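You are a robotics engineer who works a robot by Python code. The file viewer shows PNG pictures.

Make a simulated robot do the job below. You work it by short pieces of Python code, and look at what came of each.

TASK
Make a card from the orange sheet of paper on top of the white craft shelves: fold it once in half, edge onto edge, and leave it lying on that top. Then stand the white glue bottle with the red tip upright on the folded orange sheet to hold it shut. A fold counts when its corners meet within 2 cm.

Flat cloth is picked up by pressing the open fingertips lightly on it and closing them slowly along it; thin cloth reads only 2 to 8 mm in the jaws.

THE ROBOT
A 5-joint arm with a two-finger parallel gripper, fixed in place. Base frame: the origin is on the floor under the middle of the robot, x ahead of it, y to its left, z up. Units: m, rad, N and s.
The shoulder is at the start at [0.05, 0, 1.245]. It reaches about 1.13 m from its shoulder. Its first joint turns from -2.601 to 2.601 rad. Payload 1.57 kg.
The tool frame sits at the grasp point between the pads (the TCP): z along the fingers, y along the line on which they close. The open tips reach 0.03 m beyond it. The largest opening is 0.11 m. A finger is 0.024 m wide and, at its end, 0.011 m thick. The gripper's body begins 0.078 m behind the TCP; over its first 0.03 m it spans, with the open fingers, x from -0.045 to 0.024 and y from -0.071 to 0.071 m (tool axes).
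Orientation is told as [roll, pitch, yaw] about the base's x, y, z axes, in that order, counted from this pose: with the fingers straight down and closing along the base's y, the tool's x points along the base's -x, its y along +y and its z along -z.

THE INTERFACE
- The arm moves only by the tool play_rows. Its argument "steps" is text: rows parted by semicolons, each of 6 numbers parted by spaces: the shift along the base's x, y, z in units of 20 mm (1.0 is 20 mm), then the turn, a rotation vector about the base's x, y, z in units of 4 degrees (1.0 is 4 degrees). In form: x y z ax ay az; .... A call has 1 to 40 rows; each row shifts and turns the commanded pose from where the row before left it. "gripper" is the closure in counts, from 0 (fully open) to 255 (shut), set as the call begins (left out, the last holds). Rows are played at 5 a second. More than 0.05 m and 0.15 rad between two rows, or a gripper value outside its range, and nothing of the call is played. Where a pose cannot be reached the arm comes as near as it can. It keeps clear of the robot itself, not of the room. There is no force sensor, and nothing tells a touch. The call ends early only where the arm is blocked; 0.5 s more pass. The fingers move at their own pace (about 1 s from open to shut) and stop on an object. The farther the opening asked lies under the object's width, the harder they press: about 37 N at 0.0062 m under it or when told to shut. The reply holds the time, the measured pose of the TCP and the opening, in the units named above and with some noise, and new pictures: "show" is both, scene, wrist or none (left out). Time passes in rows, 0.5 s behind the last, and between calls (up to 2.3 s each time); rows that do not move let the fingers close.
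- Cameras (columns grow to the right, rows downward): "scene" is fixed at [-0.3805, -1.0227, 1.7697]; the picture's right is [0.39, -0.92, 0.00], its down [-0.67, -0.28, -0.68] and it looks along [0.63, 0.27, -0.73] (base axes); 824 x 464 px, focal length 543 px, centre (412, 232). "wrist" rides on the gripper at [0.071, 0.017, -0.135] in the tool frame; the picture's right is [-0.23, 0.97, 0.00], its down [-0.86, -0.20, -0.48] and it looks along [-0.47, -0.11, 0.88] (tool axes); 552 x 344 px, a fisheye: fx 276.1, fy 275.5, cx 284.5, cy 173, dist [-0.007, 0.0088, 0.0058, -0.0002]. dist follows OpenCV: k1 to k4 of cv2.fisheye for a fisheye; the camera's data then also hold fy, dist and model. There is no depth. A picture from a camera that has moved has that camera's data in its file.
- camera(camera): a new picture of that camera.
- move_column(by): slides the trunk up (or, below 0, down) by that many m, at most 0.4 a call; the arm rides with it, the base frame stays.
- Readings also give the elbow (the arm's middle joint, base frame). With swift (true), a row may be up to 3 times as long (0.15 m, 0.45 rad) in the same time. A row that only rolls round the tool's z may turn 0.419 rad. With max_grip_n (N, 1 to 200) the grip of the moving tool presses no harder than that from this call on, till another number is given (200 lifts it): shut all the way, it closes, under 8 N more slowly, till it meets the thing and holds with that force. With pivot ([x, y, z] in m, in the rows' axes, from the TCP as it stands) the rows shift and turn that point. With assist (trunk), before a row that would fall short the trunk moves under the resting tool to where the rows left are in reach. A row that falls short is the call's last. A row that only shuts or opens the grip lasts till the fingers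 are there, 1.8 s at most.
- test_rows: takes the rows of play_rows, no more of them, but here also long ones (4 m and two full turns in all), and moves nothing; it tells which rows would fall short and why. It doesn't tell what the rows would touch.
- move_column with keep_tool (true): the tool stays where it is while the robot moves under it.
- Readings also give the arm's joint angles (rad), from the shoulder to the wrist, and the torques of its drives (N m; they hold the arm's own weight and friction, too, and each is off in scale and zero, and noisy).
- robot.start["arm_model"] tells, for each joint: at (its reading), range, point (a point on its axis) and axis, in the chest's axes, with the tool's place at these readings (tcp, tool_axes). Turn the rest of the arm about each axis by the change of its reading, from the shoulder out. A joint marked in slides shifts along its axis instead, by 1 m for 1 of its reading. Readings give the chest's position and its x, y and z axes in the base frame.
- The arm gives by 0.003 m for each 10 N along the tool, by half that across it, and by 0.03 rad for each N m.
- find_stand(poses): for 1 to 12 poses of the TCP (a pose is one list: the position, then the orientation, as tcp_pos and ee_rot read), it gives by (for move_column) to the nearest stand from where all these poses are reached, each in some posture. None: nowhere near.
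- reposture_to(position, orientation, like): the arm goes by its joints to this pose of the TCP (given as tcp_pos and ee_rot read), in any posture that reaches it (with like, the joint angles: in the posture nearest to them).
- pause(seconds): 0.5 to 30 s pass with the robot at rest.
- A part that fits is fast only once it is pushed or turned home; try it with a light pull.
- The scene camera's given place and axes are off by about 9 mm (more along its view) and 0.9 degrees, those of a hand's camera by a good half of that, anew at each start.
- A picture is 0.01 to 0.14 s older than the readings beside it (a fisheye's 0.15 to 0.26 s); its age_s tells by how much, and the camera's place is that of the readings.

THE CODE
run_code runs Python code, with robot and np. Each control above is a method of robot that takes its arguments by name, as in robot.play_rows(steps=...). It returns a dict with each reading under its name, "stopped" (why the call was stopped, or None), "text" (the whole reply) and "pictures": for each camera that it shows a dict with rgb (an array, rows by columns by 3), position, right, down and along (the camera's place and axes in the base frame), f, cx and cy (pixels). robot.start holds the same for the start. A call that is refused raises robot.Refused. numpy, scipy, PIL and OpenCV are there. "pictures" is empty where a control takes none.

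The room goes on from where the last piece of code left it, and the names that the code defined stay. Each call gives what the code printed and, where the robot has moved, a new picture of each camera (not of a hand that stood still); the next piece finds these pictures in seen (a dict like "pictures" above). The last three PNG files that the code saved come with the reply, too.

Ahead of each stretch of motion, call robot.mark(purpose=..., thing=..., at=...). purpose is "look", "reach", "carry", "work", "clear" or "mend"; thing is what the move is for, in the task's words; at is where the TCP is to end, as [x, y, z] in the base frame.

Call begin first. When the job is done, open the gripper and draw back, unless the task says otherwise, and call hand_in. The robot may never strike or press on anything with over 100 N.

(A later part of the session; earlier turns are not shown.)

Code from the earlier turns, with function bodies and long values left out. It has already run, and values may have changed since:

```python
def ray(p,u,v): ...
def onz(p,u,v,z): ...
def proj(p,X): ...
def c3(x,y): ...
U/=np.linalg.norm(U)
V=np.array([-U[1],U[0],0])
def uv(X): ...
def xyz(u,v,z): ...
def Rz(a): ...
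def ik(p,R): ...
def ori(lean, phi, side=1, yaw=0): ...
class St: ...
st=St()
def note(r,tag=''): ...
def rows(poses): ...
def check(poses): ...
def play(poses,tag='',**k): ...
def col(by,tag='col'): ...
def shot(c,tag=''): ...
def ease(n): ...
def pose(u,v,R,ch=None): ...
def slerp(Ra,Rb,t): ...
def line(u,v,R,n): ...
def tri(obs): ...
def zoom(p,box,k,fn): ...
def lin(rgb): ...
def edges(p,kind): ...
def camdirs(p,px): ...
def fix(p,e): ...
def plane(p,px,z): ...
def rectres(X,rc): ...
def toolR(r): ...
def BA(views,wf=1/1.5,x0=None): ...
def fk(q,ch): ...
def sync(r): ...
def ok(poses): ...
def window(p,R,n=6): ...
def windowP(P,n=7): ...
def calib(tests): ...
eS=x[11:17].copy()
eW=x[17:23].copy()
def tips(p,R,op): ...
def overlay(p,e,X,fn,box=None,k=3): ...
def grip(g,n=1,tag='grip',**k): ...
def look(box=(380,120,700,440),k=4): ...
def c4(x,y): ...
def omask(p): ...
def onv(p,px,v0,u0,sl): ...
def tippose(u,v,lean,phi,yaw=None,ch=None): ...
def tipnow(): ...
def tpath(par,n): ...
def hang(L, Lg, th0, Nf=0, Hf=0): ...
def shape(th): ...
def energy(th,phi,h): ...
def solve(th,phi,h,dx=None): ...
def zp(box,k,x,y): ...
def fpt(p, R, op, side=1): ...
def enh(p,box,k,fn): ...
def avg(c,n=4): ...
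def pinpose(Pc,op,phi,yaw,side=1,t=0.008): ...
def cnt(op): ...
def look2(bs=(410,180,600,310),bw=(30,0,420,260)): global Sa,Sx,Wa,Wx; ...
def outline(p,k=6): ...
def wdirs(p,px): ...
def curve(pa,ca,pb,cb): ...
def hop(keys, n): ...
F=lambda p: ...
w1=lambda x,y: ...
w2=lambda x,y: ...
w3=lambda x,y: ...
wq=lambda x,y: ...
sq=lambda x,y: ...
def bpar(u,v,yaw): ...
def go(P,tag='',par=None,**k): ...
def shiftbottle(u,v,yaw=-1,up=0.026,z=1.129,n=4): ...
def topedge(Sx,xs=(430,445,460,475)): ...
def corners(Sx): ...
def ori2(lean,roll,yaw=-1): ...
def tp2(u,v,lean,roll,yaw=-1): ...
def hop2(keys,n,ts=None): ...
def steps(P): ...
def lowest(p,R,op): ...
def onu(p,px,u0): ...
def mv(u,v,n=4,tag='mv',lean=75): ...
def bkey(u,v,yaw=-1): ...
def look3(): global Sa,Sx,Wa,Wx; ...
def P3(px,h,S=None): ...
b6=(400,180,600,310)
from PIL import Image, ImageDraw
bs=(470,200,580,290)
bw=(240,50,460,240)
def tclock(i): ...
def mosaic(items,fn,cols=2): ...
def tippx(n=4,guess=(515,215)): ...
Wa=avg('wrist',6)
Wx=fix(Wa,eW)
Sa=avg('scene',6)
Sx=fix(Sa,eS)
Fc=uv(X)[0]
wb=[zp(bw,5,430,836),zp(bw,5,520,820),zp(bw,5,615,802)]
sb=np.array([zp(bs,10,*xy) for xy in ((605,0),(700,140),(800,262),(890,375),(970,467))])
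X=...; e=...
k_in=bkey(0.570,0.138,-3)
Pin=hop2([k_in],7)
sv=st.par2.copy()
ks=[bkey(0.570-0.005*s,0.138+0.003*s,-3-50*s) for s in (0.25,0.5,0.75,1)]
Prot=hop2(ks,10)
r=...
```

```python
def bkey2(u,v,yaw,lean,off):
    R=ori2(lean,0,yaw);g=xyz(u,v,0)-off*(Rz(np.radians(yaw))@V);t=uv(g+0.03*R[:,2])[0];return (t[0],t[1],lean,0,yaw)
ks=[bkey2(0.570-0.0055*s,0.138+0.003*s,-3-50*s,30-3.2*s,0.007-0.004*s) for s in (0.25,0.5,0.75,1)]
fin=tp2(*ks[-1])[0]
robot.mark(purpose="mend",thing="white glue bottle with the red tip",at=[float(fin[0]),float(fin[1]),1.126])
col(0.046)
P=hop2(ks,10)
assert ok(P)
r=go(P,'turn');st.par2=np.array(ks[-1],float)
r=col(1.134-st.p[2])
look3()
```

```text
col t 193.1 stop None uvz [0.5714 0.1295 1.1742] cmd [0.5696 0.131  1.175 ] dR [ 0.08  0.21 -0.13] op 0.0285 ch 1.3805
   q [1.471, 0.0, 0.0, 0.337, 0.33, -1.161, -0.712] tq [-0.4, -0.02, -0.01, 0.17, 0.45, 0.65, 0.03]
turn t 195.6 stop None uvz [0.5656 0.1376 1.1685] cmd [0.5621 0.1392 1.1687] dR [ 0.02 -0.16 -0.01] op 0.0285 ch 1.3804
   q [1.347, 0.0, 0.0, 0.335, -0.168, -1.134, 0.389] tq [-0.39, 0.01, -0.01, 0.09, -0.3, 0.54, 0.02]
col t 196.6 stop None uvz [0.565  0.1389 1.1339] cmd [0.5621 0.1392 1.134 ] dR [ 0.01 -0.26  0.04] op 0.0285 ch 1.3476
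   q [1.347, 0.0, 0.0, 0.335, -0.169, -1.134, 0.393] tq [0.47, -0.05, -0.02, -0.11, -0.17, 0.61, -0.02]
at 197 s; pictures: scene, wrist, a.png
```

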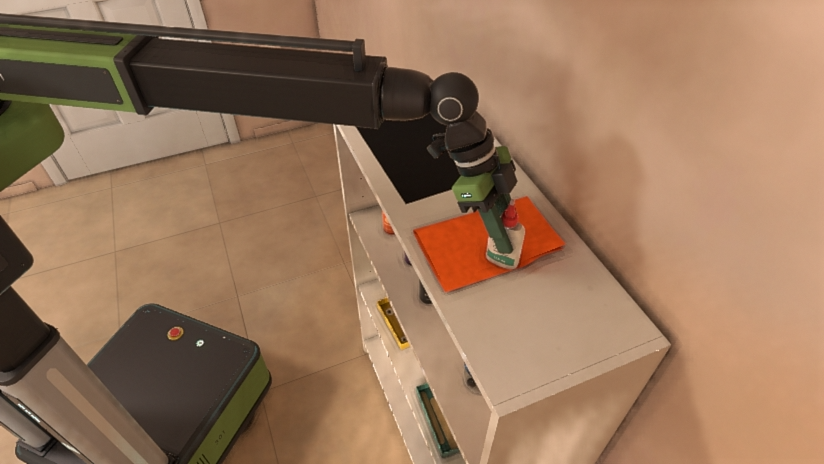

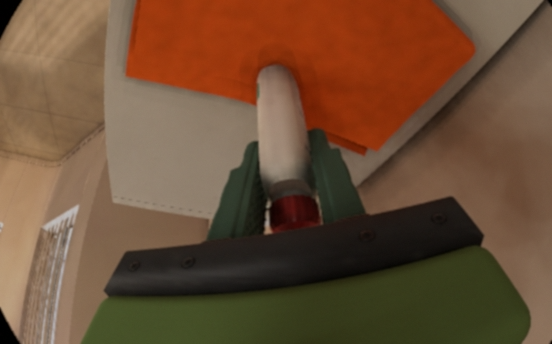

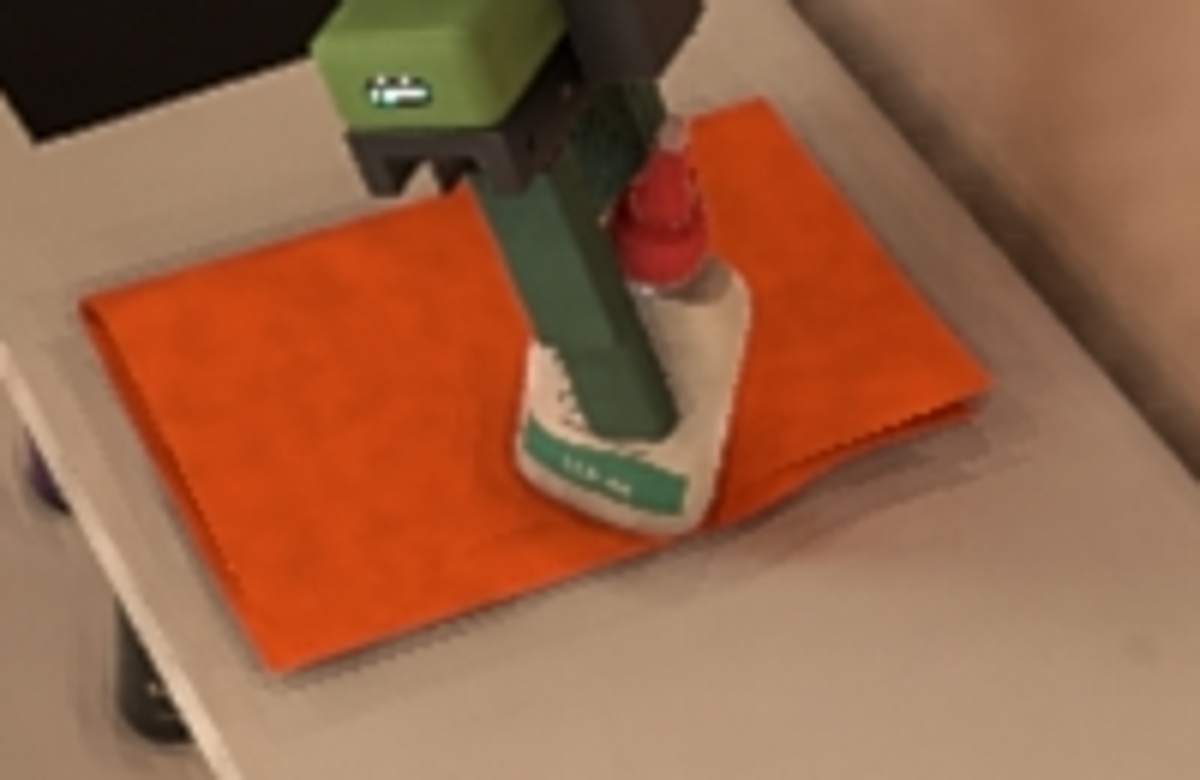

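```python
r=col(1.1265-st.p[2])
look3()
zoom(Wa,(100,0,500,200),3,'b.png')
```

```text
col t 197.4 stop None uvz [0.5632 0.1365 1.1271] cmd [0.5621 0.1392 1.1265] dR [ 0.01 -0.26 -0.13] op 0.0285 ch 1.3393
   q [1.347, 0.0, 0.0, 0.335, -0.169, -1.134, 0.393] tq [-0.17, -0.04, 0.0, -0.11, -0.13, 0.21, 0.01]
at 197 s; pictures: scene, wrist, a.png, b.png
```

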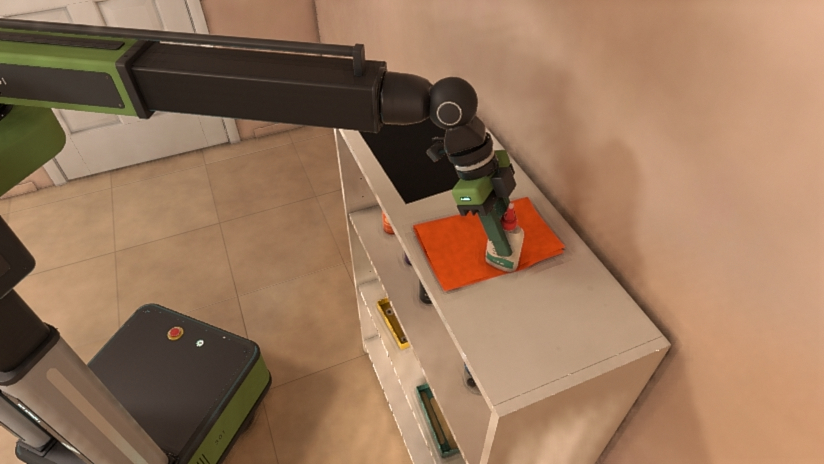

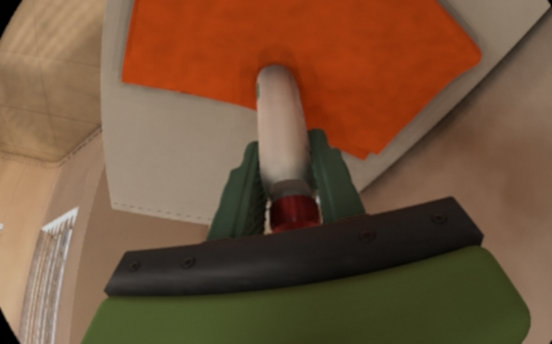

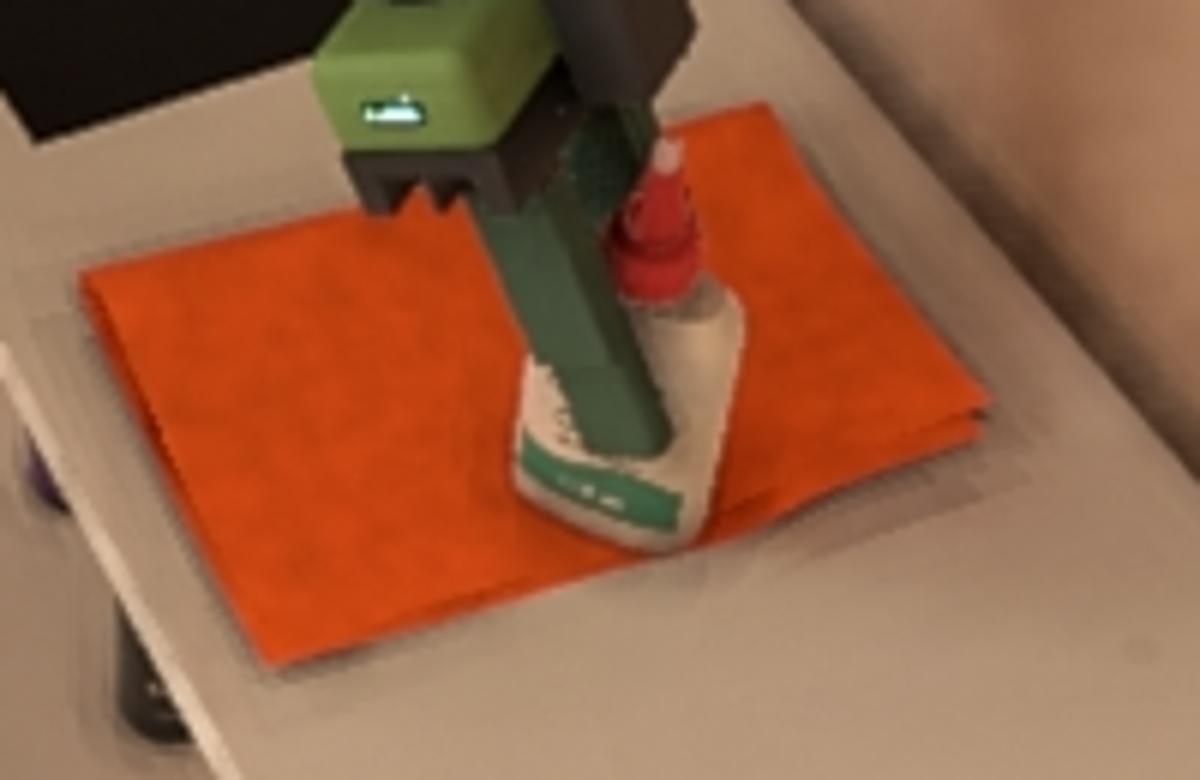

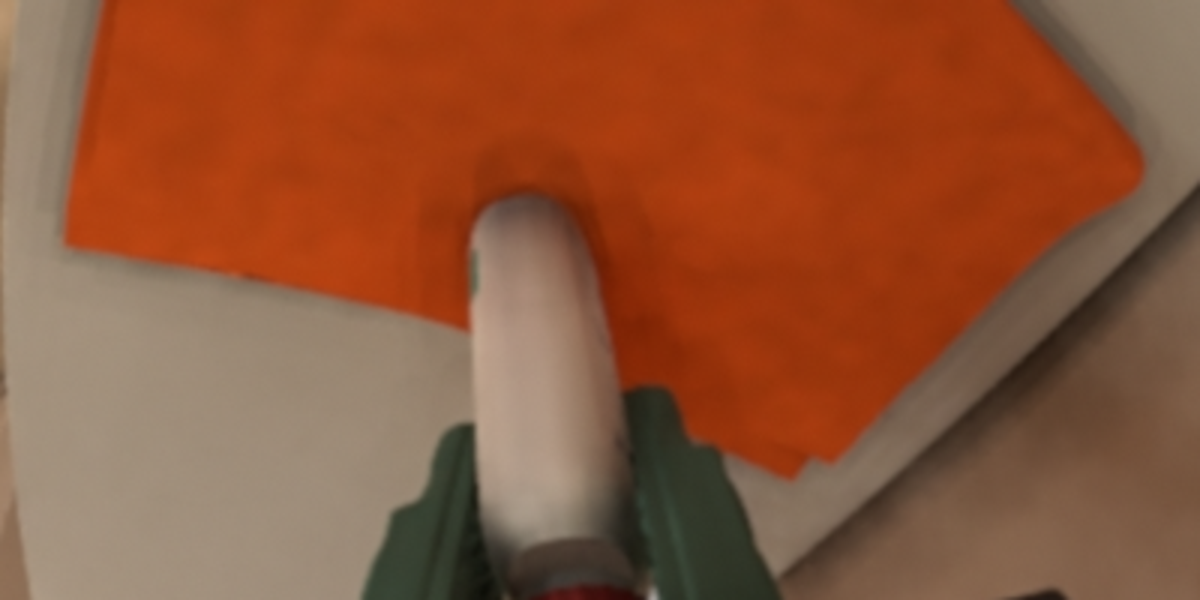

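```python
Sh,Wh=Sx,Wx
robot.mark(purpose="clear",thing="white glue bottle with the red tip",at=[float(x) for x in st.p])
r=grip(cnt(0.055),1,max_grip_n=200)
look3()
zoom(Wa,(100,0,500,260),3,'b.png')
```

```text
grip t 198.0 stop None uvz [0.5639 0.1361 1.1261] cmd [0.5621 0.1392 1.1265] dR [ 0.18 -0.28 -0.02] op 0.0544 ch 1.3393
   q [1.347, 0.0, 0.0, 0.335, -0.168, -1.136, 0.391] tq [0.29, -0.06, 0.01, 0.14, -0.14, 0.47, 0.0]
at 198 s; pictures: scene, wrist, a.png, b.png
```

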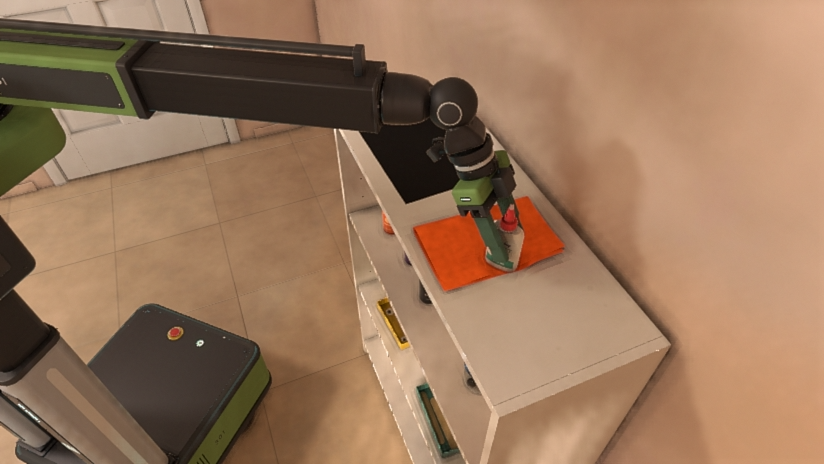

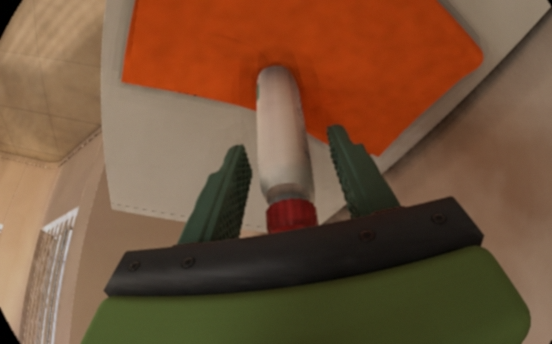

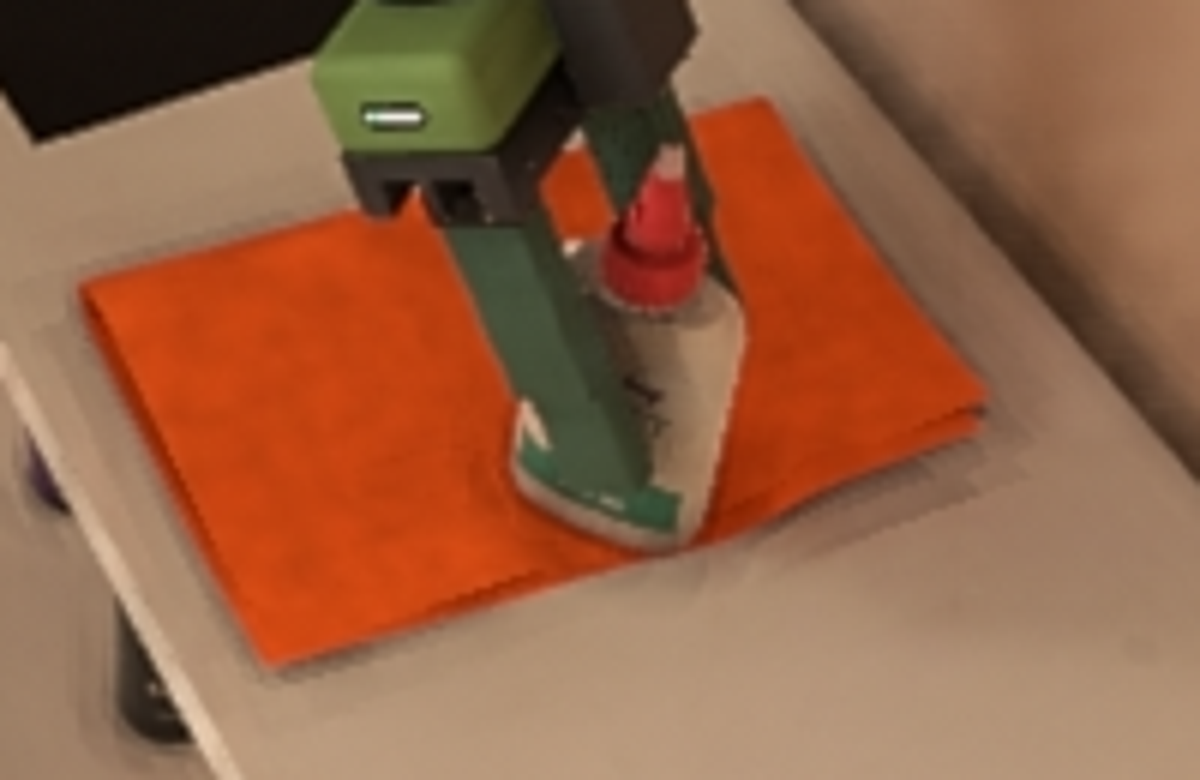

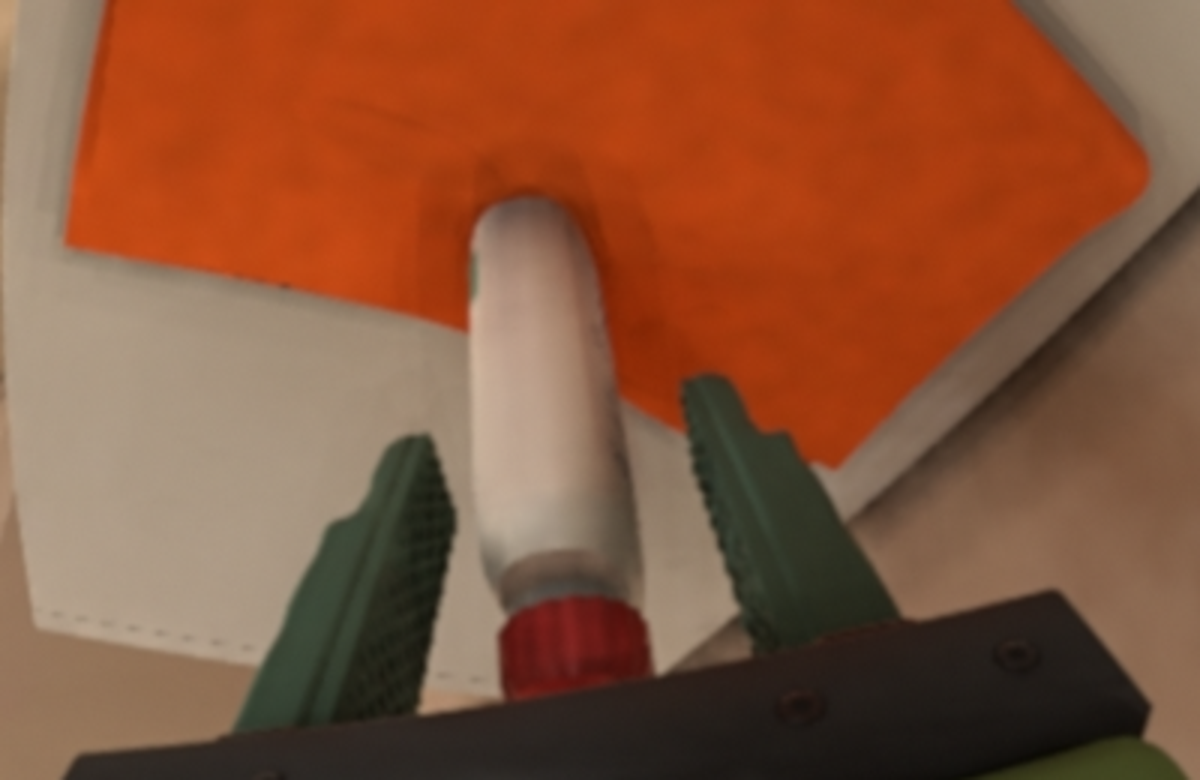

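```python
Sr,Wr=Sx,Wx
k=st.par2.copy();hd=Rz(np.radians(k[4]))@V
k[0]-=0.11*(hd@U);k[1]-=0.11*(hd@V);k[2]=34
P=hop2([tuple(k)],7)
assert ok(P)
robot.mark(purpose="clear",thing="white glue bottle with the red tip",at=[float(P[-1][0][0]),float(P[-1][0][1]),float(P[-1][0][2])+0.09])
r=go(P,'back',gripper=cnt(0.09));st.par2=k
Wm=fix(avg('wrist',3),eW)
r=col(0.09)
look3()
zoom(Wa,(100,40,460,260),3,'b.png')
zoom(Wm,(100,40,460,260),3,'c.png')
```

```text
back t 200.0 stop None uvz [0.4728 0.0695 1.1414] cmd [0.4717 0.071  1.1416] dR [-0.   -0.19  0.04] op 0.0903 ch 1.3391
   q [1.281, 0.0, 0.0, 0.206, -0.265, -1.035, 0.492] tq [-0.3, -0.02, 0.02, -0.12, -0.35, 0.66, 0.05]
col t 201.5 stop None uvz [0.473  0.0699 1.2317] cmd [0.4717 0.071  1.2316] dR [ 0.01 -0.14  0.01] op 0.0903 ch 1.4288
   q [1.281, 0.0, 0.0, 0.206, -0.267, -1.033, 0.492] tq [0.0, -0.02, 0.02, -0.22, -0.36, 0.65, 0.05]
at 202 s; pictures: scene, wrist, a.png, b.png, c.png
```

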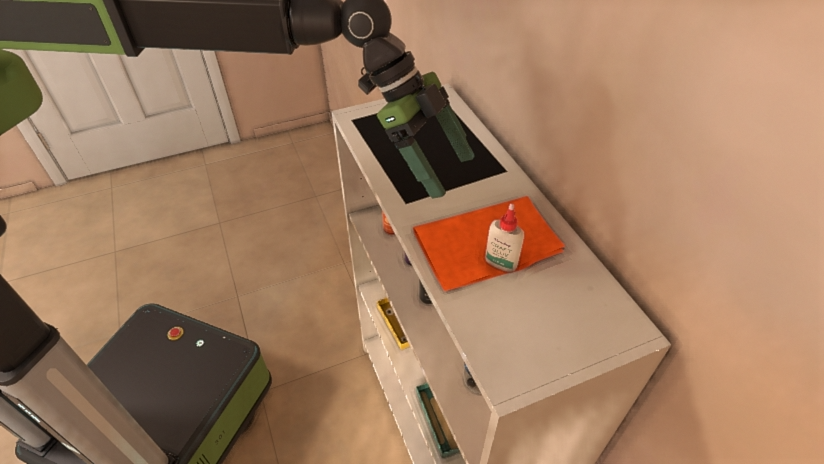

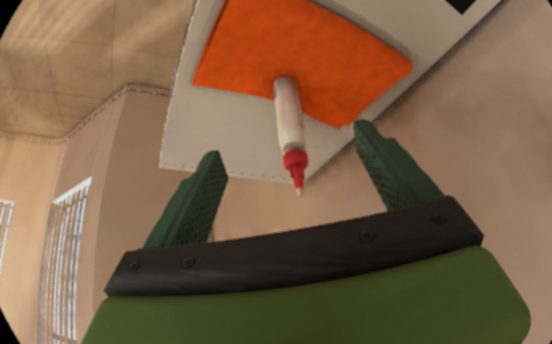

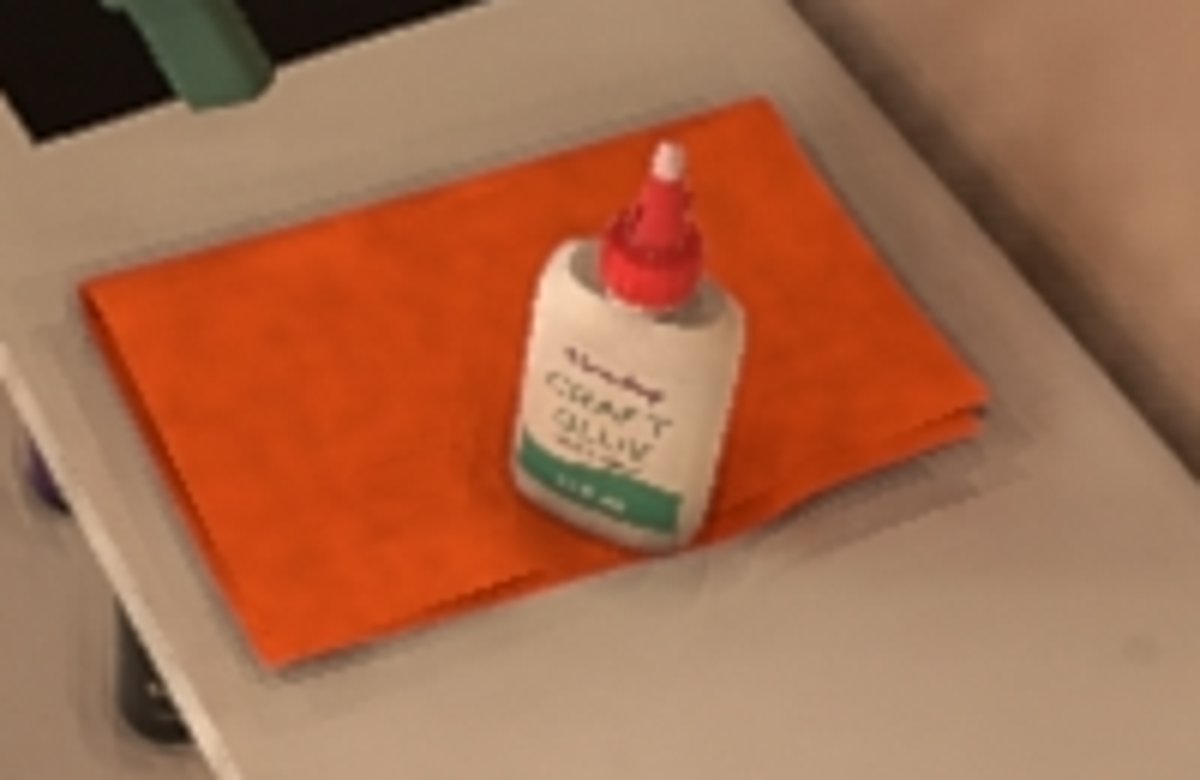

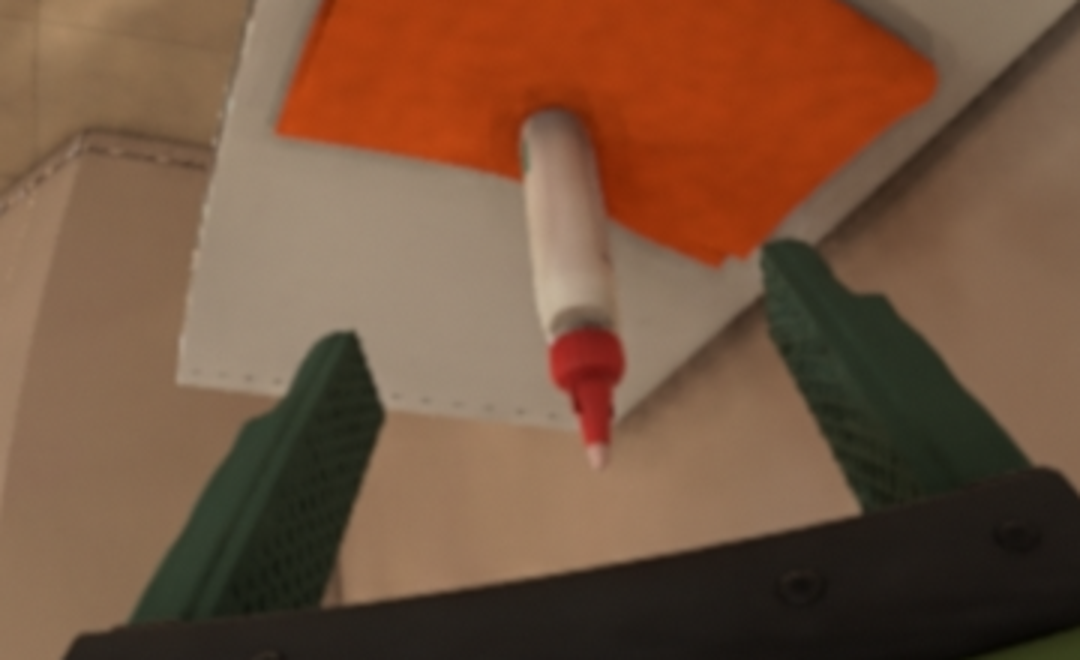

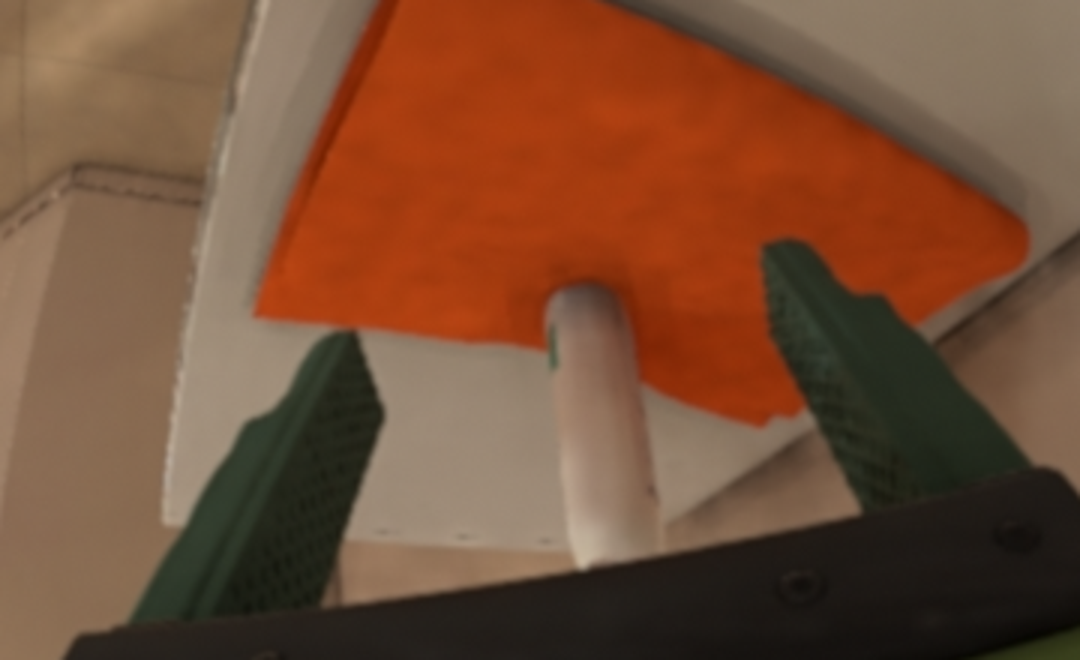

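```python
bq=(100,40,460,260)
def T(w,s):
    X,e=tri([(Wx,*zp(bq,3,*w)),(Sx,*zp(b6,6,*s))]);return uv(X)[0],round(e[0],4)
ub=T((746,261),(992,396));lb=T((720,268),(980,430));fc=T((276,133),(272,668))
print('upper back',ub,'lower back',lb,'gap',np.linalg.norm(ub[0]-lb[0]));print('front',fc)
tip=T((598,464),(669,150));print('tip',tip)
base=P3(zp(b6,6,603,497),0.003);d=tip[0]-base;print('base',base,'lean',np.degrees(np.arctan2(np.hypot(*d[:2]),d[2])))
A=Image.fromarray(robot.start['pictures']['scene']['rgb']).crop((320,70,690,464)).resize((740,788))
B=Image.fromarray(Sa['rgb']).crop((320,70,690,464)).resize((740,788))
M=Image.new('RGB',(1480,788));M.paste(A,(0,0));M.paste(B,(740,0));M.save('a.png')
zoom(Sa,(420,255,500,305),12,'b.png')
```

```text
upper back (array([0.5873, 0.252 , 1.0671]), 0.0005) lower back (array([0.5966, 0.2419, 1.0671]), 0.0002) gap 0.013807507222468419
front (array([0.585 , 0.0227, 1.0565]), 0.0013)
tip (array([0.5702, 0.1358, 1.1951]), 0.0007)
base [0.5659 0.1383 1.0533] lean 2.01873248563704
at 202 s; pictures: a.png, b.png
```

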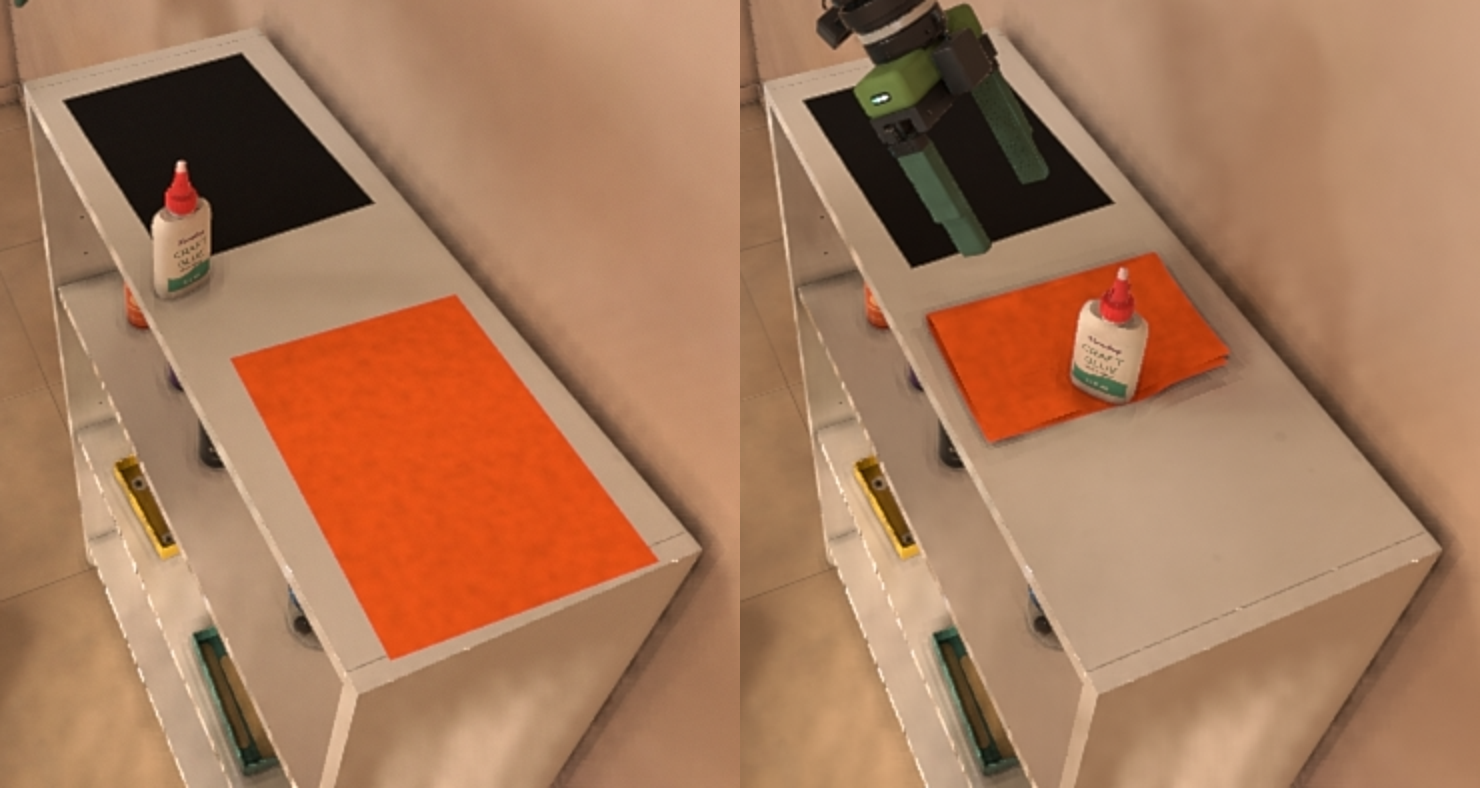

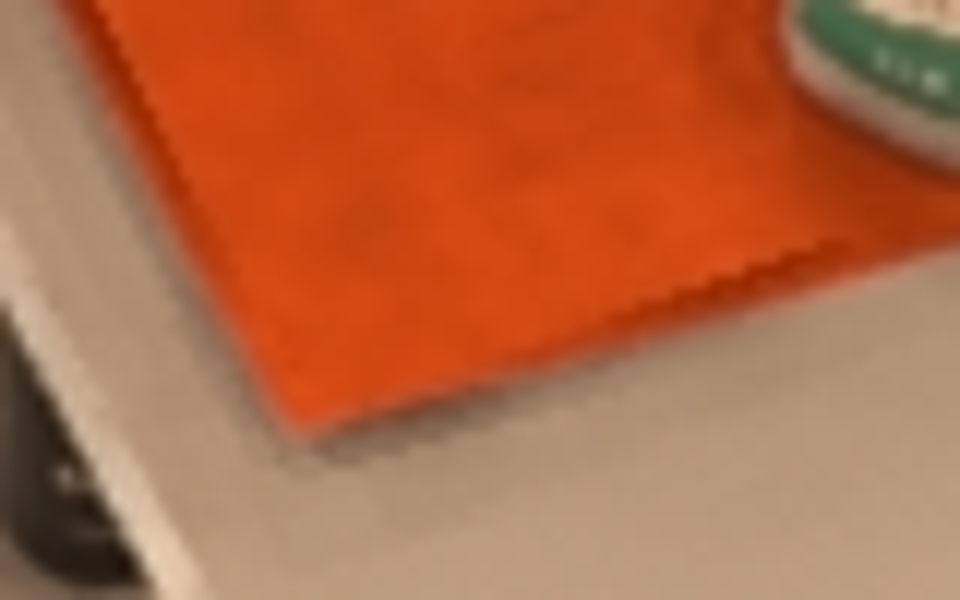

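Request:
hand_in()

```text
Handed in.
```

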